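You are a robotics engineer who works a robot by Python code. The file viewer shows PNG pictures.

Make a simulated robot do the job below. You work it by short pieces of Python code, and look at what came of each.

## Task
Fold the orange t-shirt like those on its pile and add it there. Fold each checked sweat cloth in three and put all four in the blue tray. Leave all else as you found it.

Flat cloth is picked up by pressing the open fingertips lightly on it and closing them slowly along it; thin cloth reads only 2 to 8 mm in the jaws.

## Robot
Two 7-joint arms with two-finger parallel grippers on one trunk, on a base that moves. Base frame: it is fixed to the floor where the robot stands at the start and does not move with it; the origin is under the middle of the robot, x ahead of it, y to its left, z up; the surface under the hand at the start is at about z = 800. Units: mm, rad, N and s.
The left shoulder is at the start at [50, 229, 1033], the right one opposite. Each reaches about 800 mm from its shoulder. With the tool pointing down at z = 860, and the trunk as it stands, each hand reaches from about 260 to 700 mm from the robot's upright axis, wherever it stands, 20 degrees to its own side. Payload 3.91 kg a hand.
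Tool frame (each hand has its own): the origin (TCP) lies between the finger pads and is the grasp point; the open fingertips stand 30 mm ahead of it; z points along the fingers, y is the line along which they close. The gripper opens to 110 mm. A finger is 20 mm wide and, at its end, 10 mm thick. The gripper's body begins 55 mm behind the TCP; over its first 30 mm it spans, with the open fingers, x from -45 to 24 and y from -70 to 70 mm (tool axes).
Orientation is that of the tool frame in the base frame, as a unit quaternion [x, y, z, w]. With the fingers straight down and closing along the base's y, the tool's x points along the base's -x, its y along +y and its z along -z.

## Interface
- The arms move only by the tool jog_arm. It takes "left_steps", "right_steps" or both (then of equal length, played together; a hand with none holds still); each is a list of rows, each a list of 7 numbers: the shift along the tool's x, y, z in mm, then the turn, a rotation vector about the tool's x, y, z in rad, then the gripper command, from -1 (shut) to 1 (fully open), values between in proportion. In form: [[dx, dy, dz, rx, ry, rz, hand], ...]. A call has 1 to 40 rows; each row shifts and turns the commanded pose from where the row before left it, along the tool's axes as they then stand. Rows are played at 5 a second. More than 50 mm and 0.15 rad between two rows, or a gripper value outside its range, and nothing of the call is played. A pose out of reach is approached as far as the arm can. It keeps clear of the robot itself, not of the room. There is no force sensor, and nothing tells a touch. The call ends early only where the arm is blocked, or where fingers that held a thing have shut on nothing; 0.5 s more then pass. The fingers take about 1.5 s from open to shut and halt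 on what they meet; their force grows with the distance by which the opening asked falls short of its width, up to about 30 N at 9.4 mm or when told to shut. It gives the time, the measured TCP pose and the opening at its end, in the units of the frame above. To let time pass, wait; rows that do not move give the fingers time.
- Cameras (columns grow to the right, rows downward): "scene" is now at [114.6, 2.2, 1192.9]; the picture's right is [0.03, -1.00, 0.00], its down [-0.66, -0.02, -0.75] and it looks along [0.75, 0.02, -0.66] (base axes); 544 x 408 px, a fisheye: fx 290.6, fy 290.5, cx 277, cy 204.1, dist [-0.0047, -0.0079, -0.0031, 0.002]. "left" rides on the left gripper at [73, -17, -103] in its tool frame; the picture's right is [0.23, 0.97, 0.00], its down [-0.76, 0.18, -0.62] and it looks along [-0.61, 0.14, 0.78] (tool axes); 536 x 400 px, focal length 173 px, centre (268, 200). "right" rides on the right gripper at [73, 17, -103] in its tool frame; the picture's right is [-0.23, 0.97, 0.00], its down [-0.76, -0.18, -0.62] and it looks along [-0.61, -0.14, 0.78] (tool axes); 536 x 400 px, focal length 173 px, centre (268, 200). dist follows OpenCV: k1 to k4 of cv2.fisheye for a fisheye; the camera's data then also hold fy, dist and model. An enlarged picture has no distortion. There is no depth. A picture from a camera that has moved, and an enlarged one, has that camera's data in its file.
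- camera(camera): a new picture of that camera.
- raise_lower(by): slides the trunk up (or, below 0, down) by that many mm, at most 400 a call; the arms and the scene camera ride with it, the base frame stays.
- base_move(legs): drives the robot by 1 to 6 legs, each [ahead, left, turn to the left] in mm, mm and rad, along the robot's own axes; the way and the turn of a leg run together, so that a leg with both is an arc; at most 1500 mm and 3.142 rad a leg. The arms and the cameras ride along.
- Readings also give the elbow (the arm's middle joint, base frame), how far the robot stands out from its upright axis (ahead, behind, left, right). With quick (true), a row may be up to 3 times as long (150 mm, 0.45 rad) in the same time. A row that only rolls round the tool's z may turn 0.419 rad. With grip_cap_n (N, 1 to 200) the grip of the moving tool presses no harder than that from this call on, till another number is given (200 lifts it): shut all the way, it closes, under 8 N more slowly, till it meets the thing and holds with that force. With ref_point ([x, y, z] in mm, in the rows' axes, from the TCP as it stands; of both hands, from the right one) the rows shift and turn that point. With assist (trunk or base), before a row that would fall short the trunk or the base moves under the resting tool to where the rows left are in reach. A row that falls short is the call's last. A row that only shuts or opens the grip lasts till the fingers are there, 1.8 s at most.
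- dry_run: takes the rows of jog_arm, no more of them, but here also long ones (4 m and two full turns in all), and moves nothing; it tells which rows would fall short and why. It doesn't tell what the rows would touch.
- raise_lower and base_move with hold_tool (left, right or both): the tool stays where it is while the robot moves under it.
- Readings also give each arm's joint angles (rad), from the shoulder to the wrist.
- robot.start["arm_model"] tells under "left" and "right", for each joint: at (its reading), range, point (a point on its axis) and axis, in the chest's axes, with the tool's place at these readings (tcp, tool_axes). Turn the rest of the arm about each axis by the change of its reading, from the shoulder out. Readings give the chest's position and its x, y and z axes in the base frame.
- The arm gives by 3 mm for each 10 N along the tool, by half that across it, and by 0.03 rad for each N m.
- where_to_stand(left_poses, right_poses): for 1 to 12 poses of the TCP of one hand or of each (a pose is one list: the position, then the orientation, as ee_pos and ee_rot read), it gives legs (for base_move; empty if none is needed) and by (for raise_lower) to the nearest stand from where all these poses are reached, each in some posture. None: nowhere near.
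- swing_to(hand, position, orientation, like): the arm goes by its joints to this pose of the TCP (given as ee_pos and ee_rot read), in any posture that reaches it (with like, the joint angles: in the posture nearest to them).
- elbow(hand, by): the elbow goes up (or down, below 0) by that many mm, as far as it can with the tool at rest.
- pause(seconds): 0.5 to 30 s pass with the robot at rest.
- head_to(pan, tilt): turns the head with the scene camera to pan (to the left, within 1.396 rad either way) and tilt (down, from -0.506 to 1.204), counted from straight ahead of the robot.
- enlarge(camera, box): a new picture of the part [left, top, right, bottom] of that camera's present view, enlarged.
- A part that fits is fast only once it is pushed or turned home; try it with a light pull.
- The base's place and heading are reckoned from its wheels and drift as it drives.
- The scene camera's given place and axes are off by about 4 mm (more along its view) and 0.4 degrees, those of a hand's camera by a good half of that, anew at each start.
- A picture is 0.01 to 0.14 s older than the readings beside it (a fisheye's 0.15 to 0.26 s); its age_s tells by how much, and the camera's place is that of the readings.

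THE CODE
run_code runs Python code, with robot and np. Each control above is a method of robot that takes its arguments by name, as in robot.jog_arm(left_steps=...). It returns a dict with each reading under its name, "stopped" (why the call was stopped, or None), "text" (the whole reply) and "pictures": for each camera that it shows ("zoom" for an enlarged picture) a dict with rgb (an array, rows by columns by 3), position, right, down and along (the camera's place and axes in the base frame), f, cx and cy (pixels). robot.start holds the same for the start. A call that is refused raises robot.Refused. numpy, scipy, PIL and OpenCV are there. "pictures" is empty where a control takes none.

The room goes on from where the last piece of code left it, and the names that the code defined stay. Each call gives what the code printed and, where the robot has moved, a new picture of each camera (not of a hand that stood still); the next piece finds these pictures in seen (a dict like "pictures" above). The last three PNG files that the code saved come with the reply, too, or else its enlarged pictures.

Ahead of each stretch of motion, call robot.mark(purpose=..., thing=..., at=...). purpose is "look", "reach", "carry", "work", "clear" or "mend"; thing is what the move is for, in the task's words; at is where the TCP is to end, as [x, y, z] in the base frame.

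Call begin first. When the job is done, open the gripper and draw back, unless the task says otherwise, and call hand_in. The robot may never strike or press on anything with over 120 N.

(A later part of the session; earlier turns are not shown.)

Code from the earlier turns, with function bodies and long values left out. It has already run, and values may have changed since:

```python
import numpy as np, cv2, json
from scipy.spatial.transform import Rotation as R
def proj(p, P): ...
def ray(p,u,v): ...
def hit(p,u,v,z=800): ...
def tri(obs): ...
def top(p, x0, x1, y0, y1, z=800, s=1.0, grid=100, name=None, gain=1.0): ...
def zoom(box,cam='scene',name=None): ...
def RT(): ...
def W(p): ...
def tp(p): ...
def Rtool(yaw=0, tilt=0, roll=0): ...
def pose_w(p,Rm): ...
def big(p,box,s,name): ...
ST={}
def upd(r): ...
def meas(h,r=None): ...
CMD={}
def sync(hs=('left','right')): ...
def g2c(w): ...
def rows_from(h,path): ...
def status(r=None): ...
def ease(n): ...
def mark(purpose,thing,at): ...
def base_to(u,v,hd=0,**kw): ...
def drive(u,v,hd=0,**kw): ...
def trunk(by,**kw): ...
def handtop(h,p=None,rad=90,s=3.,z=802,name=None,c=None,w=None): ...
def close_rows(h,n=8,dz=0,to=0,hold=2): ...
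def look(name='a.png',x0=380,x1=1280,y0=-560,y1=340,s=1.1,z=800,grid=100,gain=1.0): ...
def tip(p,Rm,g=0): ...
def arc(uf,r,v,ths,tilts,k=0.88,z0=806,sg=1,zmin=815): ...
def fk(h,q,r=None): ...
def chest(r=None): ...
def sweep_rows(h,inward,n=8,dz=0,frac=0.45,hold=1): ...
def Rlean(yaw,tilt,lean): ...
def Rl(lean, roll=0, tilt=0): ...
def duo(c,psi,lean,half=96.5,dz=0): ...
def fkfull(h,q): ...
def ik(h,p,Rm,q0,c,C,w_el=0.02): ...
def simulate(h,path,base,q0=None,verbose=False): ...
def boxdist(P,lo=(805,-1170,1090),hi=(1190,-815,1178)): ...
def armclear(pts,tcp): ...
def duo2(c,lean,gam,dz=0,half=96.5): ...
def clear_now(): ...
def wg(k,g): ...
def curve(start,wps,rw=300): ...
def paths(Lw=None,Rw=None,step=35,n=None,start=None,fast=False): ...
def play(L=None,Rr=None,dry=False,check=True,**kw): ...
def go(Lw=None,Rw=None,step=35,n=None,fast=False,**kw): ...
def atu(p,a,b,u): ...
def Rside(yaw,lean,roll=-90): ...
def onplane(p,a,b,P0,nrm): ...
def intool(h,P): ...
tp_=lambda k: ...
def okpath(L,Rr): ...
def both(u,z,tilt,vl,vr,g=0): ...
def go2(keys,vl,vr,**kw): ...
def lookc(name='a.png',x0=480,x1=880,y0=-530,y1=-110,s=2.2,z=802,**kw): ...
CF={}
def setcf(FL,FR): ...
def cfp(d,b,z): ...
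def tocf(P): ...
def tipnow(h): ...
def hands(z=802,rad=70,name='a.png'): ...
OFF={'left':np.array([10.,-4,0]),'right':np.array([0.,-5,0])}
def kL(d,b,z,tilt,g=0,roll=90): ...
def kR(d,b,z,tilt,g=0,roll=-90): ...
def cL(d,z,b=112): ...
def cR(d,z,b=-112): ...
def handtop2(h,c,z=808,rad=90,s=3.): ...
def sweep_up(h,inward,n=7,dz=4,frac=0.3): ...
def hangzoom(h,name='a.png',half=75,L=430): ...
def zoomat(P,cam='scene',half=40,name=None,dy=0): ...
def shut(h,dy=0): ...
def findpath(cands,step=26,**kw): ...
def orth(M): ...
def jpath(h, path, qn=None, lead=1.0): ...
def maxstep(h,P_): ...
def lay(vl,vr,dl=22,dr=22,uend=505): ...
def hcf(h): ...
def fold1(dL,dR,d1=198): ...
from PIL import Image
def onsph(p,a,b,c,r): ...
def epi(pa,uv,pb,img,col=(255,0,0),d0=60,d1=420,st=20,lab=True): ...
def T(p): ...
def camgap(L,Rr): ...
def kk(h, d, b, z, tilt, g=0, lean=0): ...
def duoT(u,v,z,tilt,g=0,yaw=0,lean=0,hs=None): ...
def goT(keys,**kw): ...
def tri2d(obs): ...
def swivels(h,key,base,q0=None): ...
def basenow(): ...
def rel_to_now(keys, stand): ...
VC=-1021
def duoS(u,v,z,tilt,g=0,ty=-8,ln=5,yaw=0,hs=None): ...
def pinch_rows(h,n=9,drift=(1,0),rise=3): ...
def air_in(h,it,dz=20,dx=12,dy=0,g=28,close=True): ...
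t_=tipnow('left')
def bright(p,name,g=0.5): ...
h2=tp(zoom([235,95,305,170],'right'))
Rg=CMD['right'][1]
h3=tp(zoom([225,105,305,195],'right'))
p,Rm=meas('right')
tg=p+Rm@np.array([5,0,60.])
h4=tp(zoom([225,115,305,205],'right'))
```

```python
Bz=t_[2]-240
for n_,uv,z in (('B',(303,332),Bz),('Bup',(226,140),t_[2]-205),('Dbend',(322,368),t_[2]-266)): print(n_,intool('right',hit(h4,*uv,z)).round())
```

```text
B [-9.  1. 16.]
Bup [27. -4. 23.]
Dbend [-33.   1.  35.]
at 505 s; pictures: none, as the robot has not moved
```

```python
shut('right')
VL,VR=-189,-451
La=[tip([745,-250,1225],Rtool(12,22,115)),tip([765,-215,1195],Rtool(4,24,98)),tip([820,-195,1150],Rtool(0,28,90)),tip([930,VL,1120],Rtool(0,40,90))]
cands=[]
for y1,l1,y2,l2 in ((-55,72,-30,45),(-60,65,-40,35),(-45,78,-15,55),(-35,83,-10,60)):
    Ra=[tip([735,-300,1010],Rside(y1,l1)),tip([745,-385,1050],Rside(y2,l2)),tip([815,-440,1108],Rl(14,-90,24)),tip([930,VR,1120],Rtool(0,40,-90))]
    L,Rr=paths(La,Ra,step=26,fast=True); print(len(L),okpath(L,Rr)[1][:160],camgap(L,Rr)); cands.append((L,Rr))
    c,C=chest(); o=simulate('right',Rr,(c[0],c[1],0,c[2])); print([np.round(x[0][4:],1).tolist() for x in o[::2]])
print([int(np.linalg.norm(tp_(l)-tp_(r))) for l,r in zip(L,Rr)])
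```

```text
t 506.4 stopped None base [ 195.8 -335.8] hd -0.001 chest z 1181.0
  left [ 730.6 -272.1 1259.4] err [ 0.2  1.4 -0.8] 0.1deg w 1.8 elbow [ 472.   -72.4 1392.2] q [2.35, 0.17, -1.98, 1.18, -1.11, 1.56, 0.35]
  right [ 715.5 -260.1 1002.2] err [ 1.1 -0.2 -1.2] 0.3deg w 1.6 elbow [ 478.1 -596.2  975.9] q [0.83, 0.16, -1.32, 1.77, -0.51, -1.24, -1.84]
15 every row is in reach [116. 190. 182.]
[[-0.4, -1.2, -1.9], [0.1, -0.9, -2.0], [0.9, -0.7, -2.5], [1.6, -0.7, -3.0], [1.6, -0.5, -3.0], [1.4, -0.5, -3.0], [1.3, -0.5, -3.0], [1.2, -0.6, -3.0]]
15 right hand would fall short: row 8, 9, 10, 11, 12, 13, 14, 15 (row 8: joint 7 at its end (1 is at the shoulder); short by 31.0 mm and 0.192 rad; another posture [116. 190. 166.]
[[-0.3, -1.2, -1.9], [0.2, -1.1, -2.1], [0.9, -1.1, -2.5], [1.6, -1.0, -3.0], [1.6, -0.7, -3.0], [1.4, -0.5, -3.0], [1.3, -0.5, -3.0], [1.2, -0.6, -3.0]]
16 every row is in reach [116. 190. 187.]
[[-0.4, -1.1, -1.9], [-0.1, -0.8, -1.9], [0.4, -0.3, -2.1], [0.3, 0.4, -1.7], [-0.2, 0.6, -1.2], [-0.6, 0.8, -1.0], [-0.8, 0.7, -0.9], [-0.9, 0.7, -0.9]]
18 every row is in reach [116. 190. 188.]
[[-0.4, -1.1, -1.8], [-0.3, -0.8, -1.8], [-0.1, -0.2, -1.8], [-0.0, 0.2, -1.6], [-0.2, 0.6, -1.4], [-0.3, 0.7, -1.2], [-0.7, 0.8, -0.9], [-0.8, 0.7, -0.9], [-0.9, 0.7, -0.9]]
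[232, 230, 227, 224, 221, 220, 219, 222, 225, 229, 235, 242, 249, 253, 256, 259, 260, 262]
at 507 s; pictures: scene, right
```

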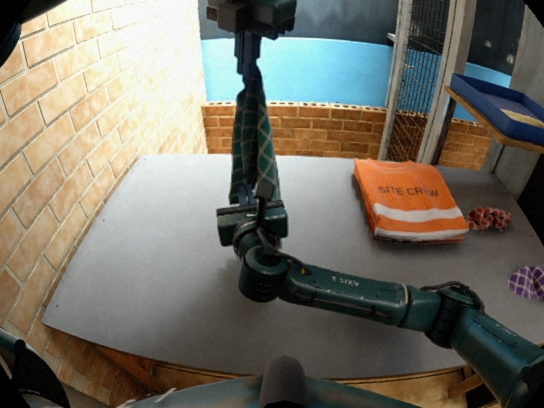

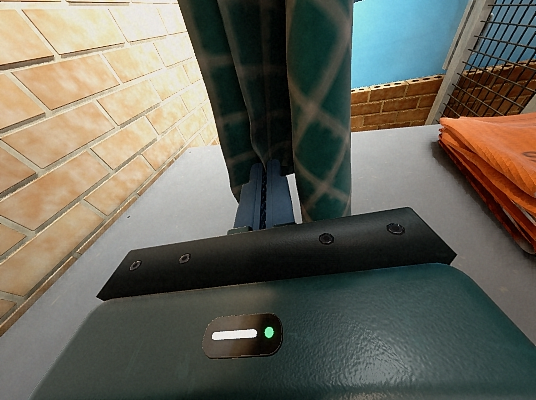

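```python
mark('work','green checked sweat cloth',[910,-320,1143])
L,Rr=paths(La,Ra,step=22,fast=True); play(L,Rr,quick=True); upd(robot.pause(seconds=0.6))
hb=tp(zoom([200,70,370,240],name='b.png'))
```

```text
t 511.5 stopped None base [ 195.8 -335.9] hd -0.001 chest z 1181.4
  left [ 910.5 -187.5 1143. ] err [-0.3  1.5  0. ] 0.1deg w 1.8 elbow [ 528.9  -35.6 1287.9] q [1.96, 0.29, -2.0, 0.97, -1.54, 0.98, -0.84]
  right [ 910.9 -451.2 1142.7] err [ 0.2 -0.2 -0.3] 0.2deg w 1.6 elbow [ 528.9 -601.1 1305. ] q [2.02, 0.17, -2.17, 0.92, -1.37, 0.91, -0.81]
at 512 s; pictures: scene, right, left, b.png
```

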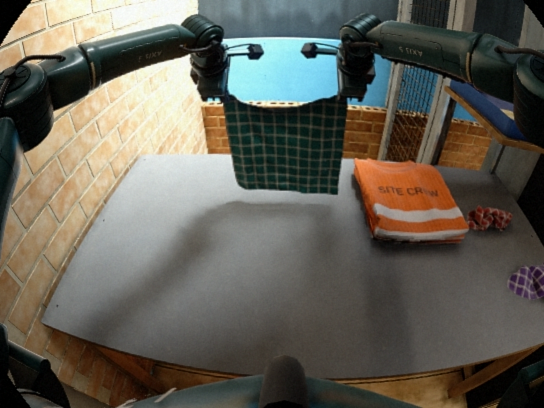

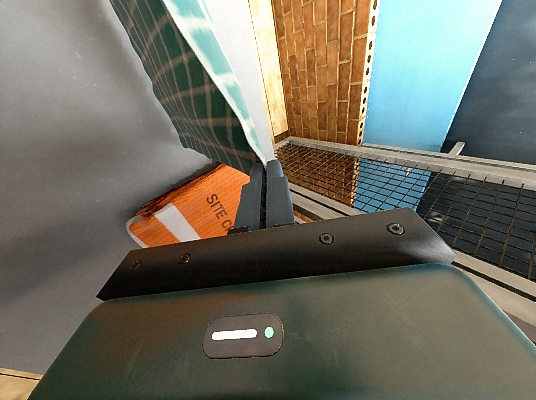

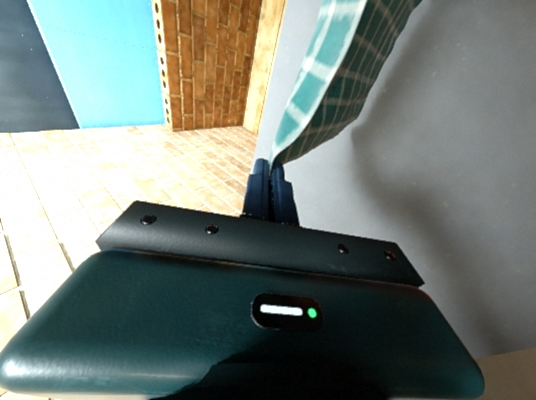

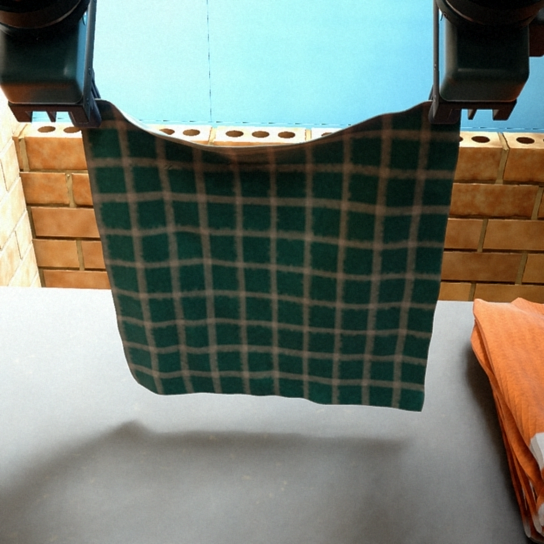

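```python
for uv in ((84,128),(459,124),(103,240),(443,240),(420,411),(165,393),(270,147)): print(uv,atu(hb,*uv,935).round())
pl_=tp(seen['left']); pr_=tp(seen['right'])
print(tri([(hb,130,122),(pl_,287,141)]),tri([(hb,200,143),(pl_,334,72)]))
a=zoom([220,90,340,200],'left'); b=zoom([200,90,320,200],'right')
Image.fromarray(np.hstack([a['rgb'],b['rgb']])).save('a.png')
```

```text
(84, 128) [ 935. -178. 1096.]
(459, 124) [ 935. -460. 1105.]
(103, 240) [ 935. -182. 1002.]
(443, 240) [ 935. -463. 1010.]
(420, 411) [ 935. -470.  828.]
(165, 393) [ 935. -224.  840.]
(270, 147) [ 935. -320. 1085.]
(array([ 928.5, -213.9, 1104.5]), [0.9014393629756098, 0.9014393629755327]) (array([ 915.6, -266.5, 1094.2]), [1.8261770291831882, 1.8261770291834378])
at 513 s; pictures: a.png
```

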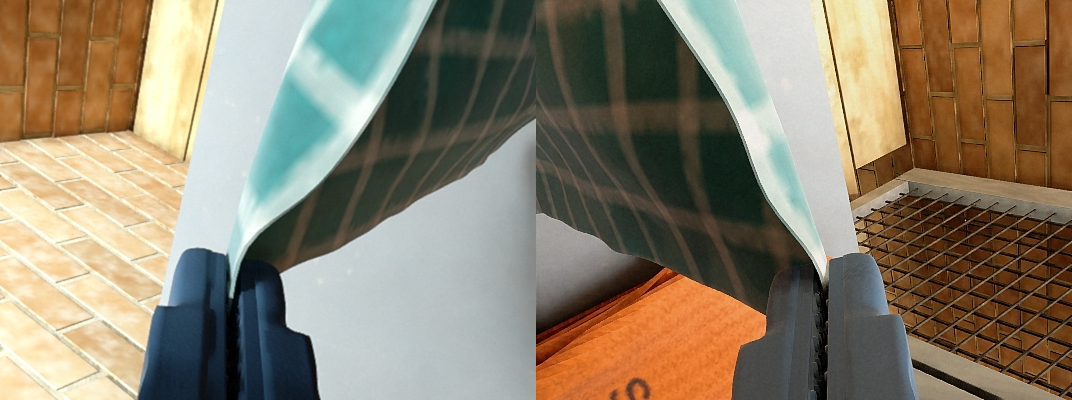

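```python
mark('work','green checked sweat cloth',[492,-320,874])
lay(-182,-451,14,9)
zz=lookc(x0=440,x1=840)
a=zoom([200,60,360,200],'left'); b=zoom([180,60,340,200],'right')
Image.fromarray(np.hstack([a['rgb'],b['rgb']])).save('b.png')
```

```text
t 517.9 stopped None base [ 195.8 -335.8] hd -0.001 chest z 1181.7
  left [ 500.6 -185.5  874. ] err [ 0.9  0.5 -0.1] 0.3deg w 1.8 elbow [ 490.2   85.1 1186.1] q [1.64, 0.72, -2.19, 2.41, -2.25, 1.22, 0.3]
  right [ 485.4 -456.   872.4] err [ 0.7 -0.  -1.7] 0.4deg w 1.6 elbow [ 524.8 -700.7 1209.1] q [1.71, 0.5, -2.27, 2.42, -2.23, 1.18, 0.52]
at 518 s; pictures: scene, right, left, a.png, b.png
```

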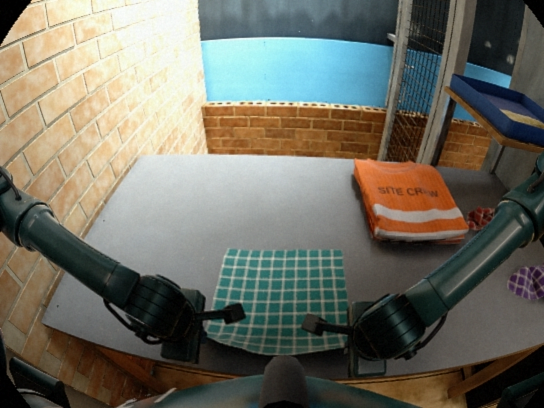

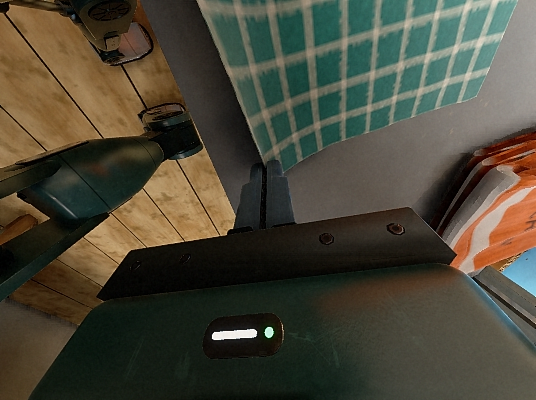

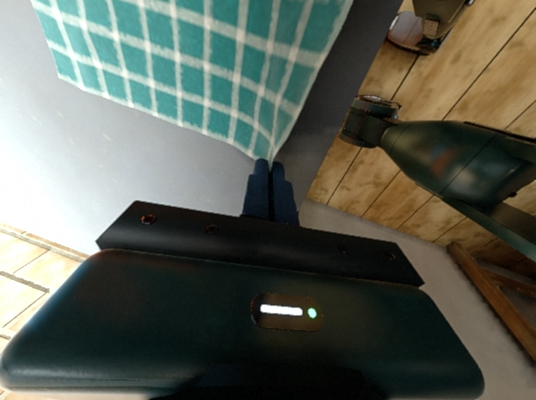

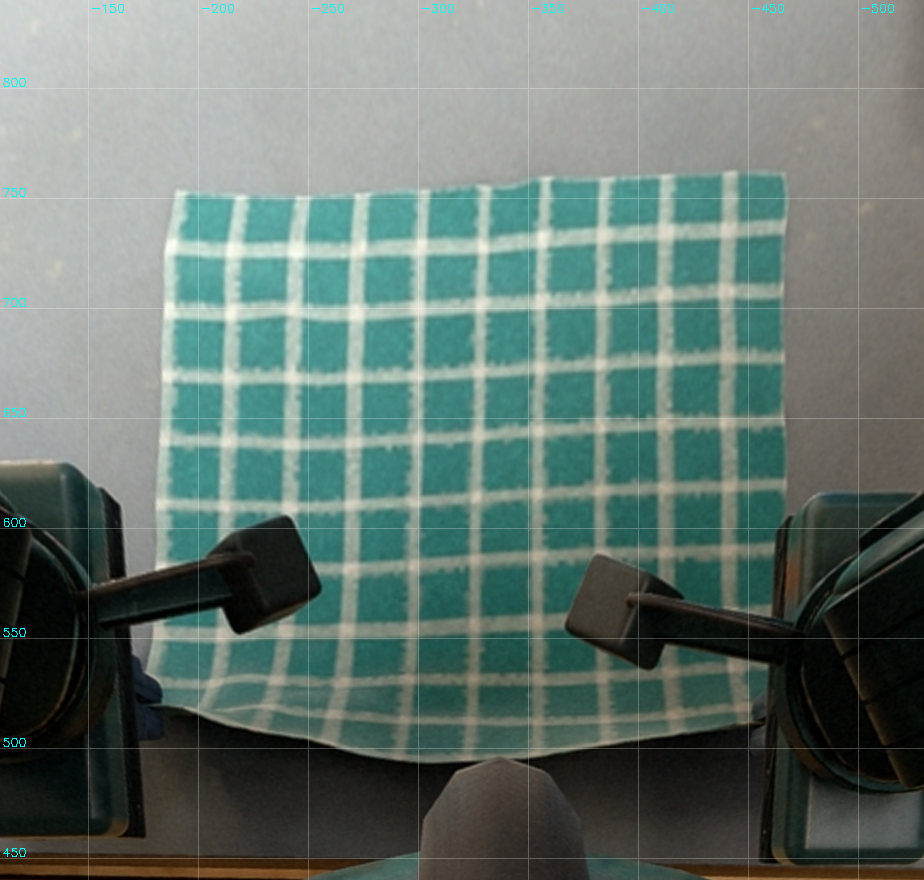

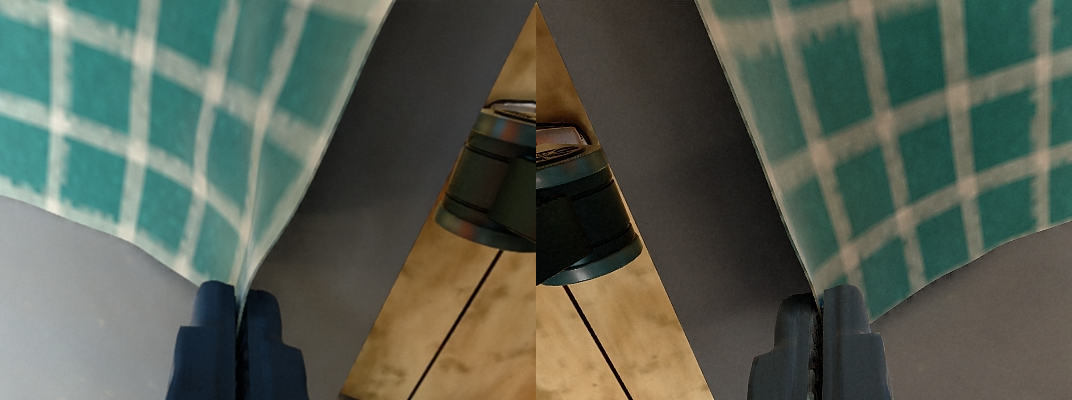

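```python
setcf((751,-185),(761,-468))
print(hcf('left'),hcf('right'))
def fold_a(dL,dR,d1=199,bL=None,bR=None):
    bL=hcf('left')[1] if bL is None else bL; bR=hcf('right')[1] if bR is None else bR
    out=[]
    for h,b,r in (('left',bL,dL-d1),('right',bR,dR-d1)):
        out.append([kk(h,d1+0.5*r,b,803+0.82*r,6),kk(h,d1,b,803+0.92*r,-6),kk(h,d1-0.6*r,b,803+0.7*r,-20),kk(h,d1-r+4,b,817,-30)])
    go(out[0],out[1],step=18)
    return bL,bR,2*d1-dL+4,2*d1-dR+4
mark('work','green checked sweat cloth',cfp(105,0,843))
bL,bR,eL,eR=fold_a(278,285,bL=137,bR=-132)
zz=lookc(x0=480,x1=800,s=1.8)
a=zoom([170,40,370,210],'left'); b=zoom([170,40,370,210],'right')
Image.fromarray(np.hstack([a['rgb'],b['rgb']])).save('b.png')
```

```text
{'O': array([ 756. , -326.5]), 'b': array([-0.,  1.]), 'a': array([1., 0.]), 'yaw': np.float64(2.0237438392341622), 'W': np.float64(283.17662332897464)}
[252.9 153.9] [ 267.6 -115. ]
t 521.2 stopped None base [ 195.8 -335.8] hd -0.001 chest z 1181.3
  left [ 652.6 -196.1  842.9] err [ 0.3  1.3 -0.1] 0.3deg w 1.8 elbow [ 540.   -16.5 1136. ] q [1.44, 0.36, -1.97, 1.13, -1.11, 1.5, -0.85]
  right [ 659.7 -467.1  842. ] err [ 1. -0. -1.] 0.2deg w 1.6 elbow [ 547. -634. 1142.] q [1.47, 0.28, -2.04, 1.06, -1.06, 1.5, -0.94]
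at 521 s; pictures: scene, right, left, a.png, b.png
```

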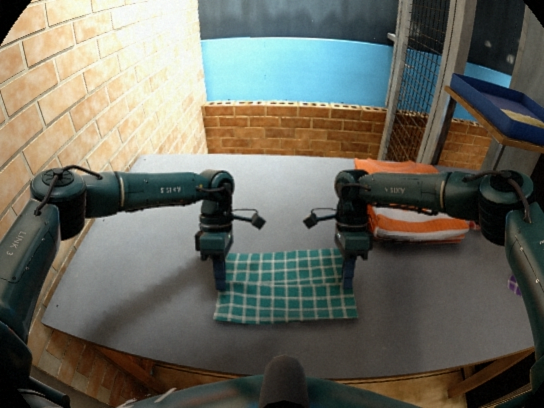

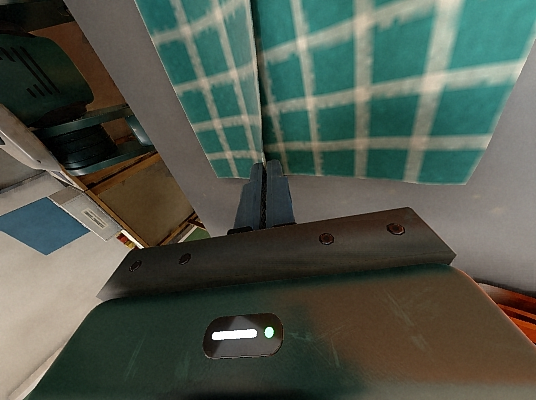

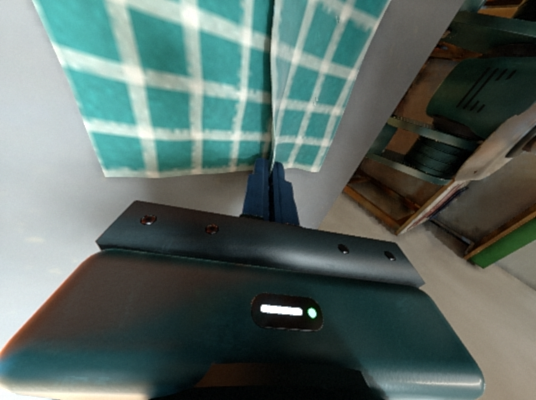

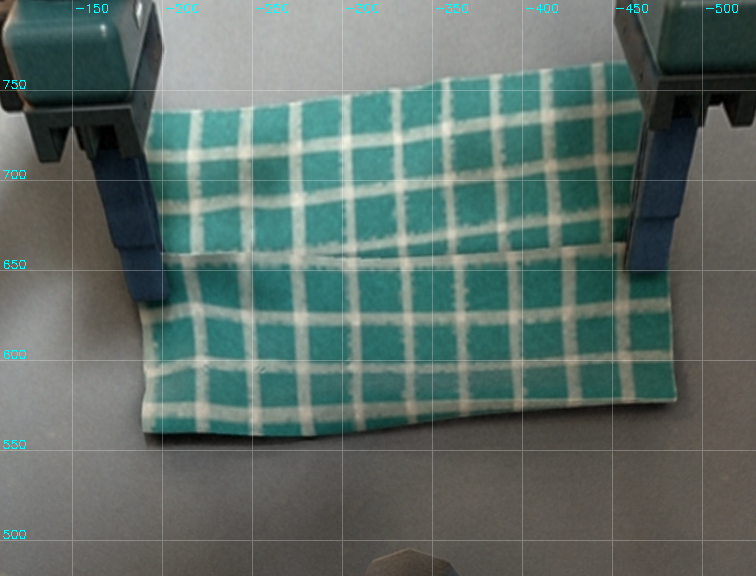

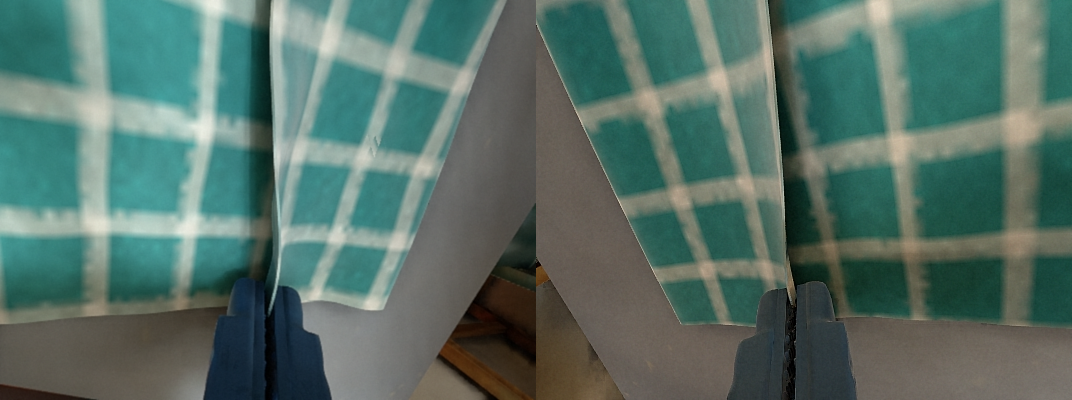

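```python
go([kk('left',eL+14,bL,819,-30)],[kk('right',eR-5,bR,817,-30)],n=3)
zz=lookc(x0=480,x1=800,s=1.8)
a=zoom([170,40,370,210],'left'); b=zoom([170,40,370,210],'right')
Image.fromarray(np.hstack([a['rgb'],b['rgb']])).save('b.png')
```

```text
t 522.2 stopped None base [ 195.8 -335.8] hd -0.001 chest z 1181.2
  left [ 638.8 -197.2  845.2] err [0.6 0.7 0.2] 0.4deg w 1.8 elbow [ 536.8   -5.9 1140. ] q [1.46, 0.39, -1.97, 1.22, -1.12, 1.48, -0.81]
  right [ 664.5 -466.8  841.6] err [ 0.8  0.1 -1.4] 0.2deg w 1.6 elbow [ 547.8 -630.1 1140.9] q [1.47, 0.27, -2.04, 1.03, -1.06, 1.51, -0.95]
at 522 s; pictures: scene, right, left, a.png, b.png
```

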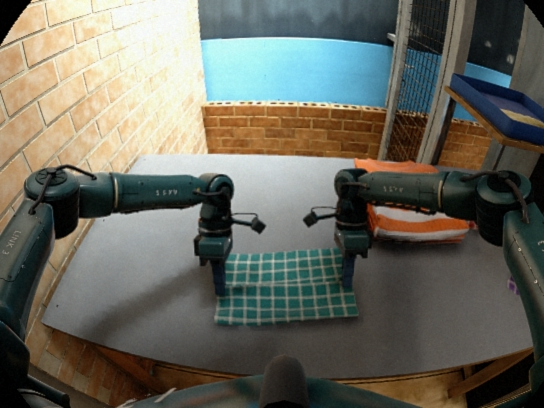

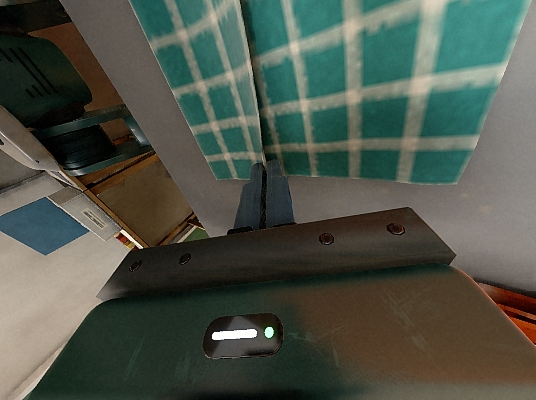

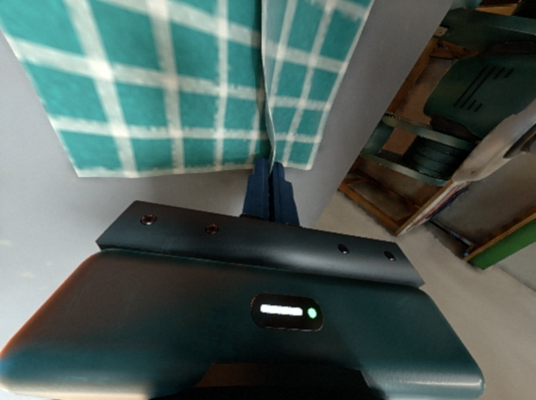

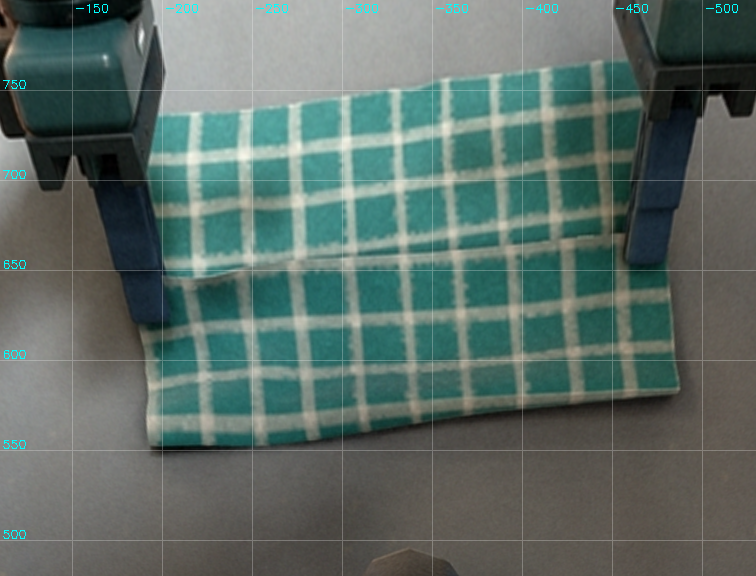

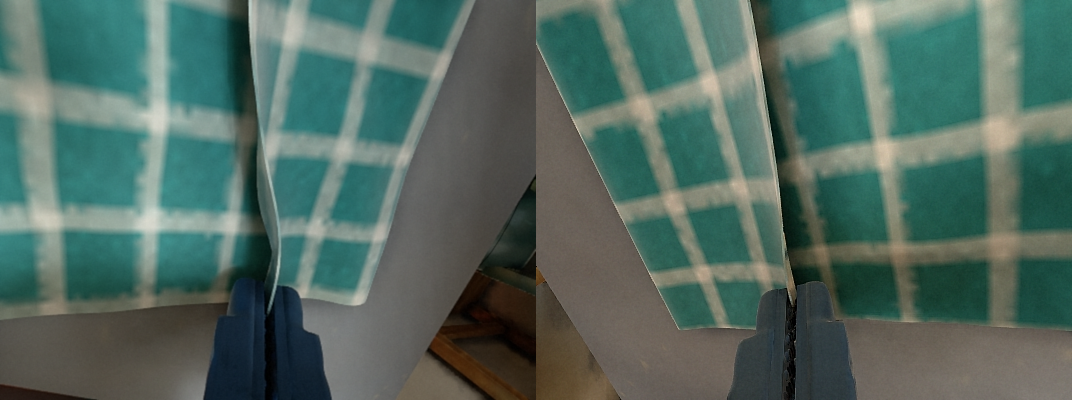

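```python
mark('clear','green checked sweat cloth',cfp(100,0,880))
e1,e2=eL+14,eR-5
go([kk('left',e1-2,bL,821,-30,14),kk('left',e1-16,bL,830,-26,20),kk('left',e1-22,bL-12,852,-10,46)],
   [kk('right',e2-2,bR,819,-30,14),kk('right',e2-12,bR,829,-26,20),kk('right',e2-14,bR+10,852,-10,46)],step=14)
zz=lookc(x0=480,x1=800,s=1.8)
hr=tp(zoom([150,20,390,210],'right',name='b.png')); hl=tp(zoom([150,20,390,210],'left',name='c.png'))
```

```text
t 524.3 stopped None base [ 195.8 -335.8] hd -0.001 chest z 1181.3
  left [ 652.  -208.5  881.4] err [ 1.1  0.9 -0.1] 0.1deg w 45.8 elbow [ 528.8   21.4 1185.1] q [1.61, 0.49, -1.99, 1.55, -1.36, 1.26, -0.54]
  right [ 668.1 -456.7  880.9] err [ 0.6  0.  -0.6] 0.2deg w 46.2 elbow [ 537.7 -671.8 1198.9] q [1.66, 0.41, -2.08, 1.46, -1.26, 1.21, -0.67]
at 524 s; pictures: scene, right, left, a.png, b.png, c.png
```

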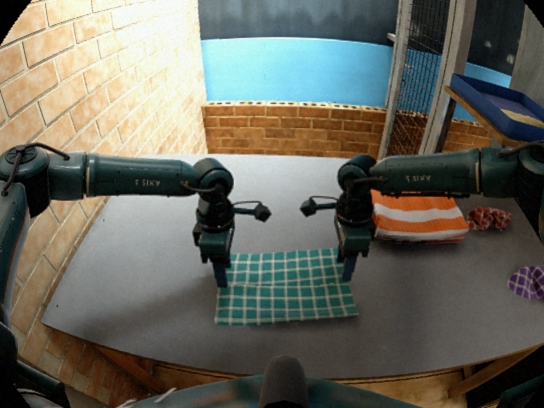

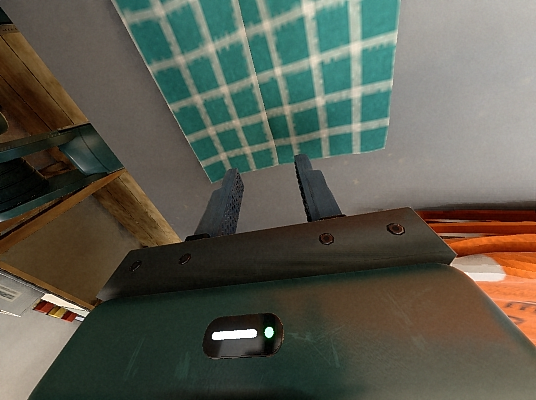

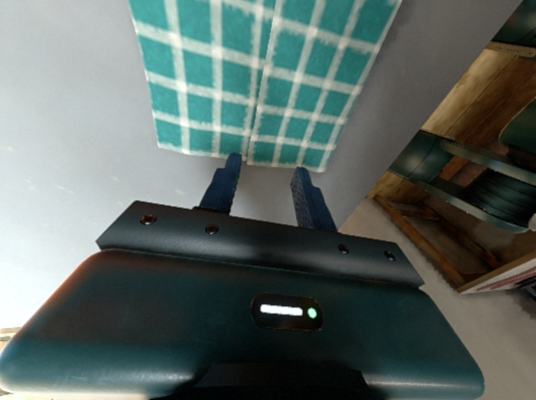

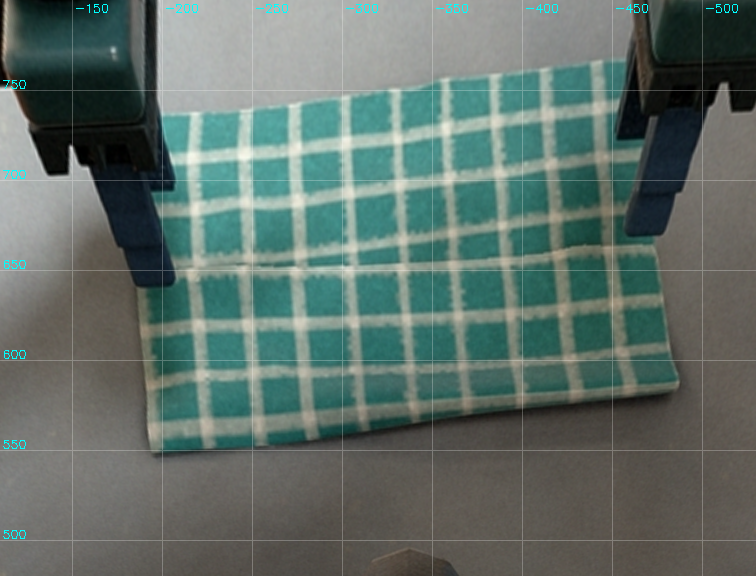

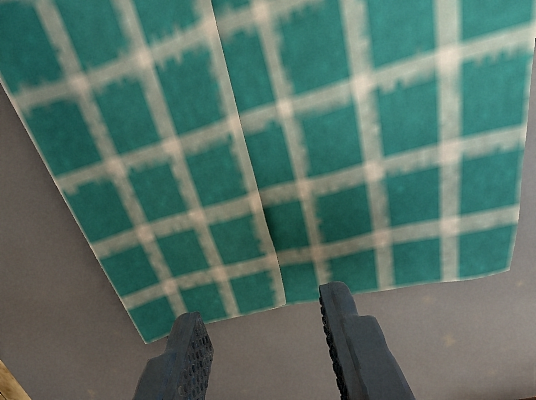

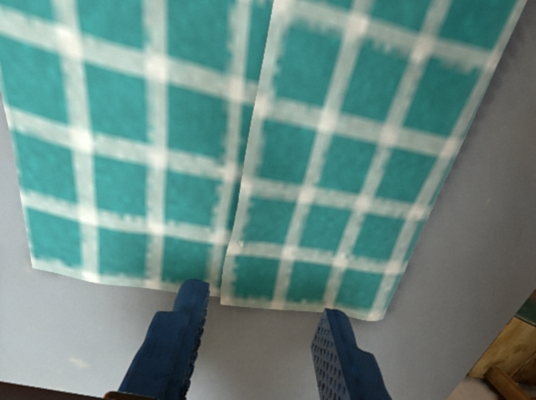

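```python
setcf((735,-187),(768,-470))
M={}
for h,p,pts in (('left',hl,dict(far=(22,198),farc=(32,267),flap=(229,248),side=(222,302),fold=(404,267))),('right',hr,dict(far=(519,212),farc=(509,269),flap=(277,258),side=(286,304),fold=(123,300)))):
    M[h]={k:tocf(hit(p,*uv,z=805 if k in('flap','fold') else 802)-OFF[h]) for k,uv in pts.items()}; print(h,{k:v.round().tolist() for k,v in M[h].items()})
```

```text
{'O': array([ 751.5, -328.5]), 'b': array([-0.1,  1. ]), 'a': array([1. , 0.1]), 'yaw': np.float64(6.651096025063674), 'W': np.float64(284.91753192810023)}
left {'far': [2.0, 113.0], 'farc': [-1.0, 144.0], 'flap': [89.0, 126.0], 'side': [89.0, 156.0], 'fold': [186.0, 127.0]}
right {'far': [-3.0, -111.0], 'farc': [-2.0, -136.0], 'flap': [101.0, -104.0], 'side': [105.0, -131.0], 'fold': [197.0, -106.0]}
at 524 s; pictures: none, as the robot has not moved
```

```python
dL,dR,pL,pR=97,98,131,-108
mark('reach','green checked sweat cloth',cfp(97,10,829))
go([kL(dL-2,pL,828,-2.5,52),kL(dL,pL,812,-1.0,52),kL(dL,pL,799,-1.0,52)],[kR(dR-2,pR,828,-2.5,52),kR(dR,pR,812,-1.0,52),kR(dR,pR,798,-1.0,52)],step=14)
a=zoom([170,90,370,230],'left'); b=zoom([170,90,370,230],'right')
Image.fromarray(np.hstack([a['rgb'],b['rgb']])).save('a.png')
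```

```text
t 526.0 stopped None base [ 195.8 -335.8] hd -0.001 chest z 1181.7
  left [ 651.2 -212.2  832.7] err [0.7 1.4 3.7] 0.5deg w 51.4 elbow [ 529.6   20.2 1166.9] q [1.55, 0.48, -2.07, 1.62, -1.6, 1.07, -0.3]
  right [ 668.  -451.9  830.8] err [0.9 0.2 2.8] 0.5deg w 52.0 elbow [ 539.4 -669.  1180. ] q [1.6, 0.4, -2.15, 1.52, -1.49, 1.01, -0.59]
at 526 s; pictures: scene, right, left, a.png
```

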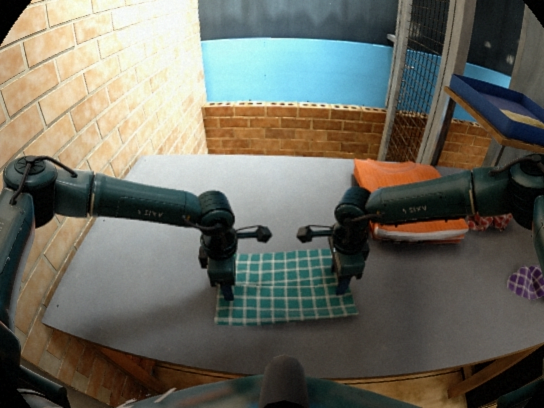

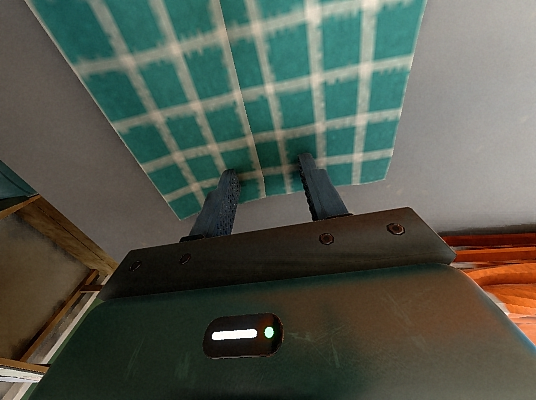

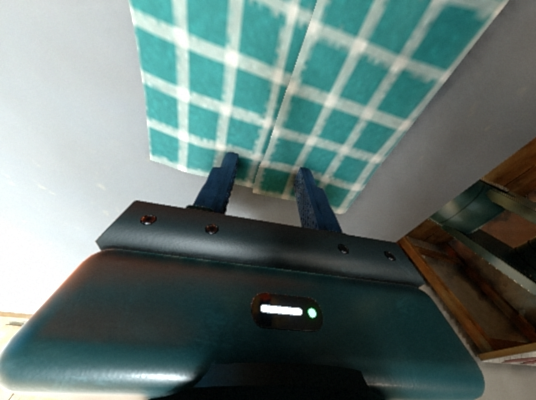

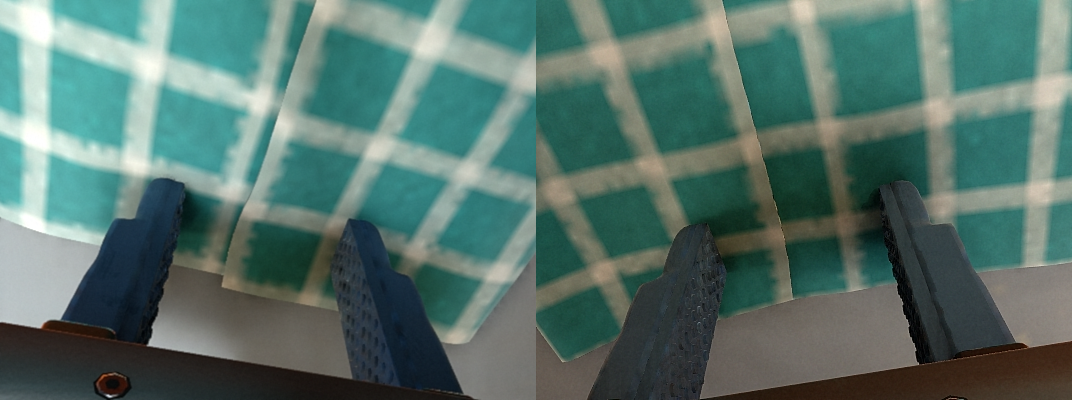

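```python
play(pinch_rows('left',n=10,drift=CF['a'],rise=2.5),pinch_rows('right',n=10,drift=CF['a'],rise=2))
a0=zoom([170,60,370,210],'left'); b0=zoom([170,60,370,210],'right')
mark('work','green checked sweat cloth',cfp(95,10,980))
go([kL(dL-3,pL+1,835,0)],[kR(dR-3,pR-1,835,0)],n=3)
a=zoom([170,60,370,210],'left'); b=zoom([170,60,370,210],'right')
Image.fromarray(np.vstack([np.hstack([a0['rgb'],b0['rgb']]),np.hstack([a['rgb'],b['rgb']])])).save('a.png')
zs=tp(zoom([200,225,370,345],name='c.png'))
```

```text
t 536.1 stopped None base [ 195.8 -335.8] hd -0.001 chest z 1181.2
  left [ 653.7 -212.3  832.5] err [0.1 0.9 1. ] 0.2deg w 2.2 elbow [ 530.3   18.2 1169. ] q [1.56, 0.47, -2.07, 1.6, -1.58, 1.07, -0.33]
  right [ 671.4 -451.3  831. ] err [1.1 0.4 1. ] 0.4deg w 2.5 elbow [ 539.5 -668.2 1179.1] q [1.6, 0.39, -2.15, 1.52, -1.49, 1.02, -0.6]
t 537.3 stopped None base [ 195.8 -335.8] hd -0.001 chest z 1181.2
  left [ 653.  -211.9  865.3] err [0.1 0.4 0.3] 0.2deg w 2.2 elbow [ 526.9   26.8 1186.9] q [1.63, 0.5, -2.05, 1.67, -1.57, 1.11, -0.3]
  right [ 670.8 -452.6  864.4] err [ 1.   0.2 -0.6] 0.2deg w 2.5 elbow [ 535.3 -677.6 1199. ] q [1.67, 0.43, -2.12, 1.58, -1.47, 1.06, -0.58]
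at 537 s; pictures: scene, right, left, a.png, c.png
```

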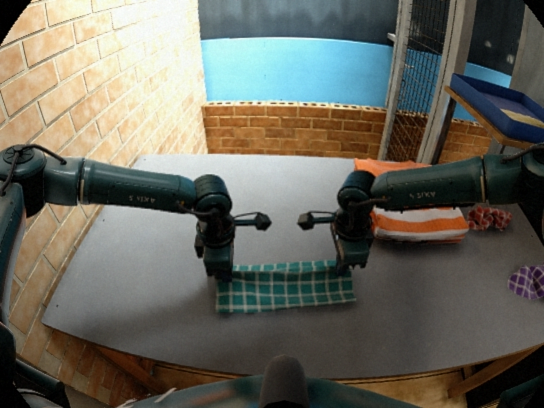

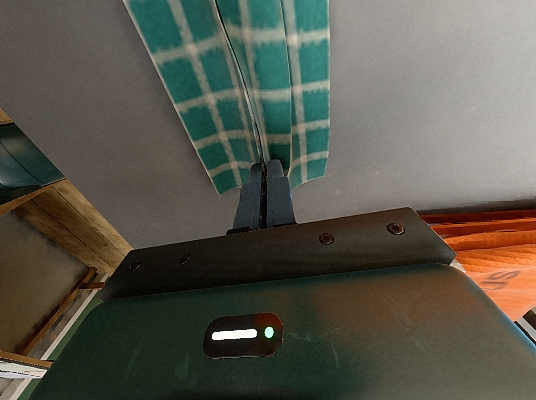

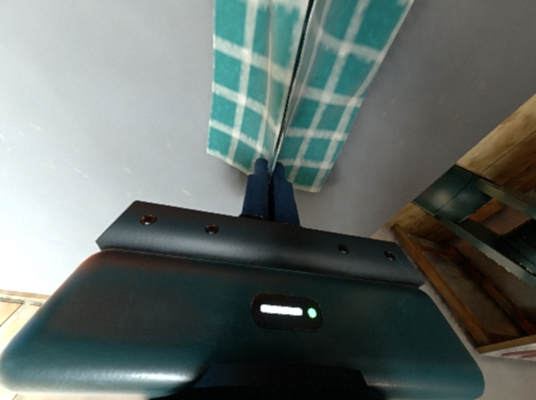

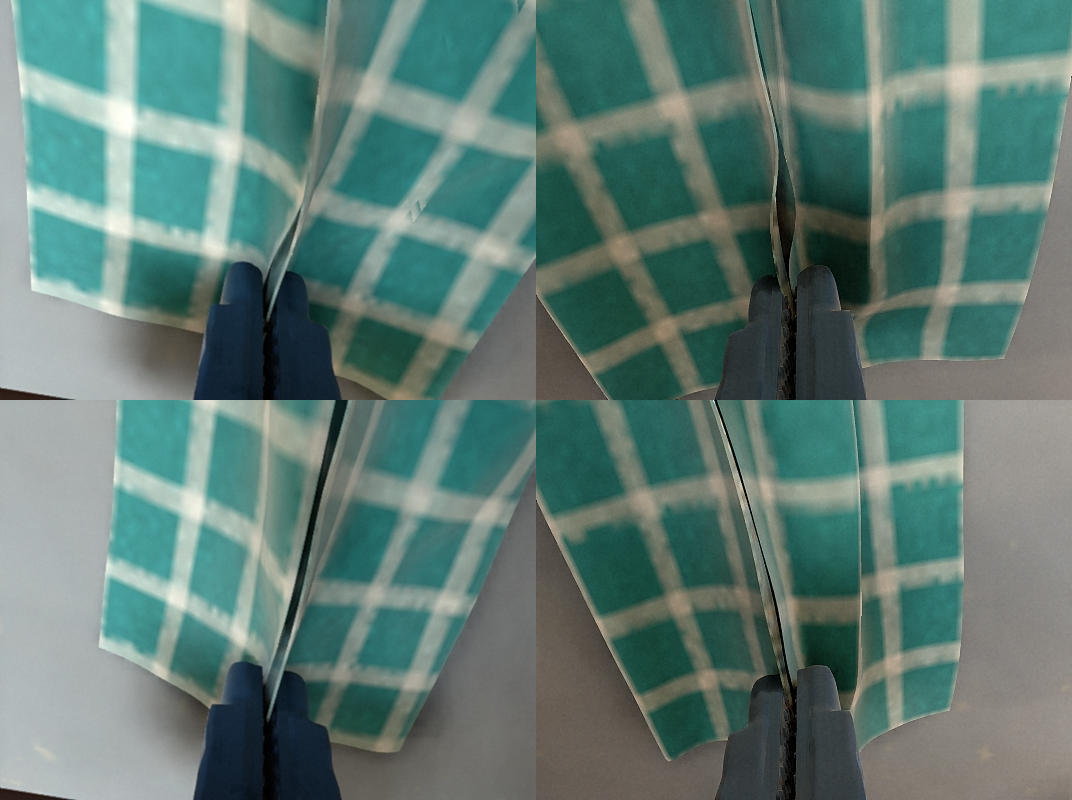

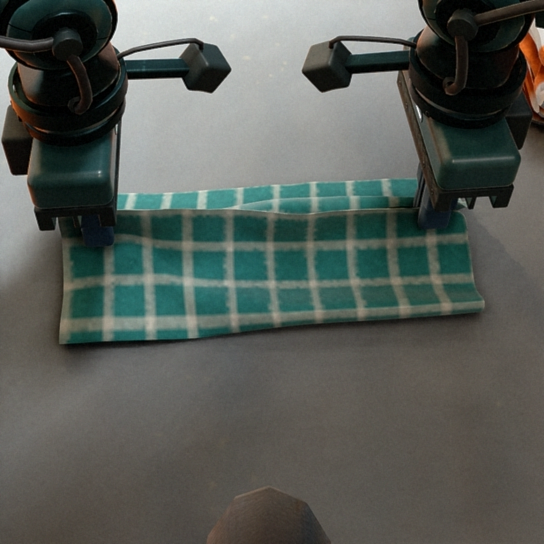

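```python
go([kL(dL-3,pL+2,880,0),kL(dL-3,pL+3,960,0)],[kR(dR-3,pR-2,880,0),kR(dR-3,pR-3,960,0)],step=18)
a=zoom([150,20,390,200],'left'); b=zoom([150,20,390,200],'right')
Image.fromarray(np.hstack([a['rgb'],b['rgb']])).save('a.png')
zs=tp(zoom([200,180,375,310],name='c.png'))
```

```text
t 539.4 stopped None base [ 195.8 -335.8] hd -0.001 chest z 1181.6
  left [ 653.3 -209.4  989.8] err [ 0.7  0.9 -0.2] 0.3deg w 2.2 elbow [ 508.    46.  1248.9] q [1.85, 0.57, -1.94, 1.76, -1.37, 1.32, -0.34]
  right [ 670.8 -454.   989.1] err [ 0.8  0.7 -0.9] 0.2deg w 2.5 elbow [ 515.4 -697.3 1263.1] q [1.9, 0.5, -2.02, 1.68, -1.31, 1.27, -0.61]
at 540 s; pictures: scene, right, left, a.png, c.png
```

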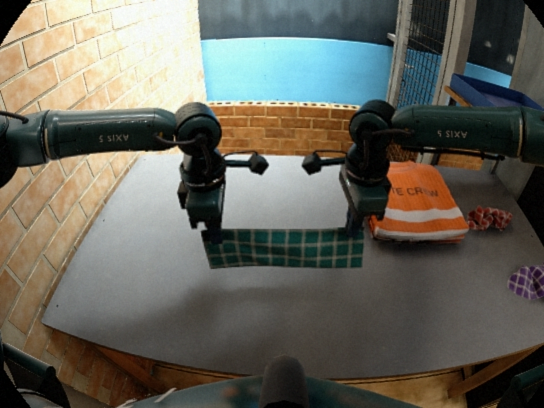

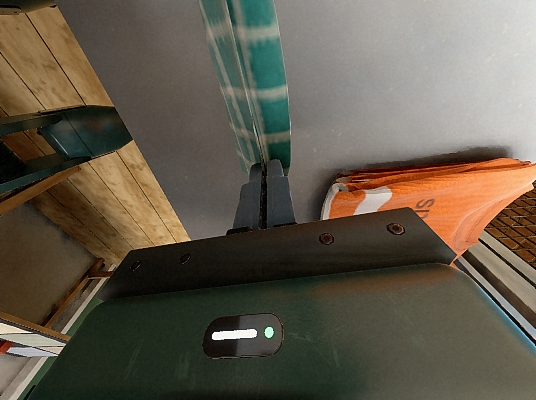

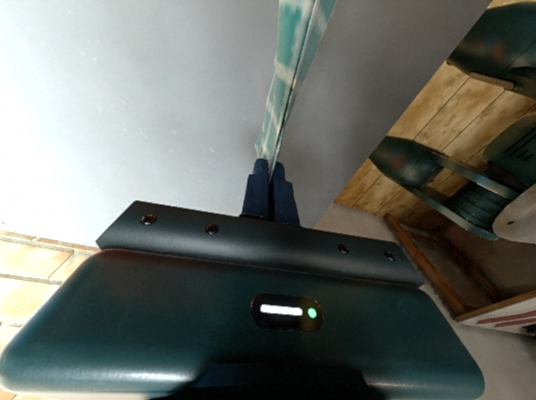

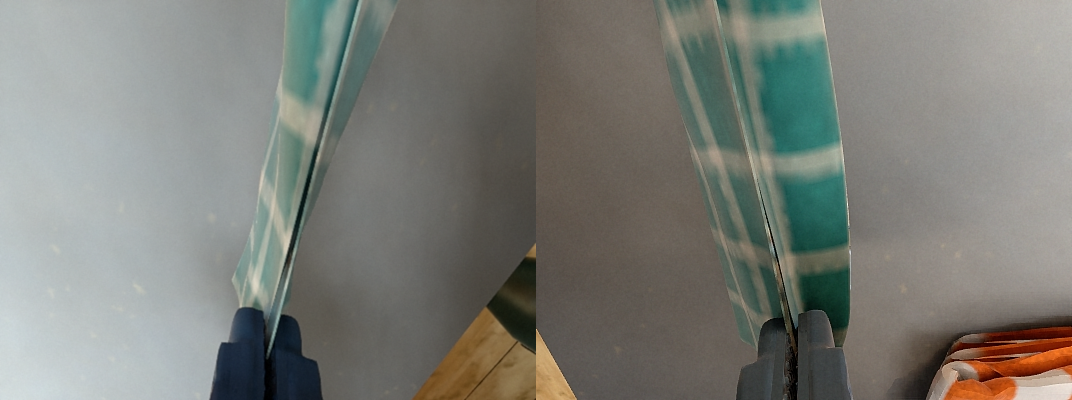

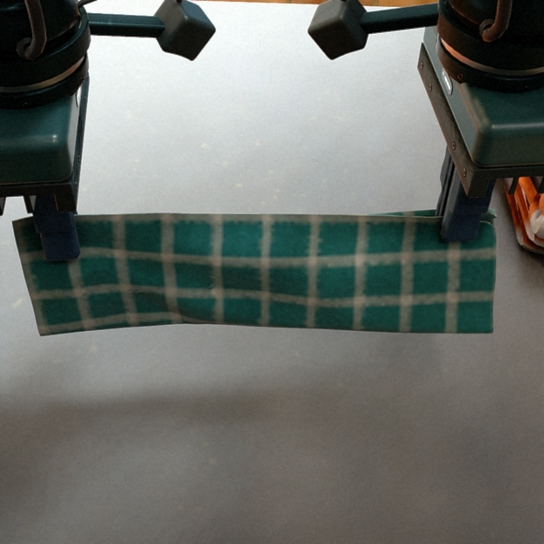

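```python
HS=np.linalg.norm(tp_(CMD['left'])-tp_(CMD['right']))/2; print(HS)
def to_tray(stand,u,thing):
    dz=1281-ST['r']['chest position'][2]
    k=rel_to_now(duoS(u,VC+4,1285-dz,48,ty=-6,ln=4),stand)
    mid=[tip((tp_(CMD[h])+tp_(k[i]))/2+[-25,0,25],R.from_matrix(CMD[h][1]).__mul__(R.from_rotvec(0.45*R.from_matrix(CMD[h][1].T@k[i][1]).as_rotvec())).as_matrix()) for i,h in enumerate(('left','right'))]
    L,Rr=paths([mid[0],k[0]],[mid[1],k[1]],step=28); print([int(np.linalg.norm(tp_(l)-tp_(r))) for l,r in zip(L,Rr)])
    mark('carry',thing,[u-20,VC,1305]); play(L,Rr,quiet=True)
    trunk(dz); upd(robot.head_to(pan=-0.18,tilt=0.50)); drive(*stand)
to_tray((178,-786,-8.1),915,'green checked sweat cloth')
zs=tp(zoom([195,100,395,280],name='a.png'))
pl_=tp(robot.camera(camera='left')['pictures']['left']); pr_=tp(robot.camera(camera='right')['pictures']['right'])
def trayview(name='b.png',z=1166):
    a=top(pl_,780,1200,-1100,-780,z=z,s=1.6,grid=50); b=top(pr_,780,1200,-1260,-940,z=z,s=1.6,grid=50)
    im=np.hstack([a,b]); Image.fromarray((255*(im/255.)**0.7).astype(np.uint8)).save(name)
trayview()
```

```text
122.5421015780084
[245, 245, 244, 244, 244, 244, 244, 244, 244, 244, 245, 245, 245, 245]
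t 545.5 stopped None base [ 195.8 -335.8] hd -0.001 chest z 1280.6
  left [ 918.9 -338.5 1303.7] err [0. 0. 0.] 0.0deg w 2.2 elbow [ 535.4 -159.2 1383. ] q [1.93, -0.1, -1.84, 0.59, -1.66, 1.03, -0.77]
  right [ 952.9 -581.5 1303.3] err [0. 0. 0.] 0.0deg w 2.5 elbow [ 526.1 -653.2 1385.2] q [1.95, 0.35, -1.92, 0.72, -1.53, 0.93, -1.15]
t 551.7 stopped None base [ 181.3 -788. ] hd -0.142 chest z 1280.7
  left [ 893.2 -894.2 1304.8] err [0. 0. 0.] 0.0deg w 2.2 elbow [ 538.5 -663.1 1382.9] q [1.93, -0.1, -1.84, 0.59, -1.66, 1.03, -0.77]
  right [  892.5 -1139.7  1304.4] err [0. 0. 0.] 0.0deg w 2.5 elbow [  459.7 -1150.8  1385. ] q [1.95, 0.35, -1.92, 0.72, -1.53, 0.93, -1.15]
at 552 s; pictures: scene, right, left, a.png, b.png
```

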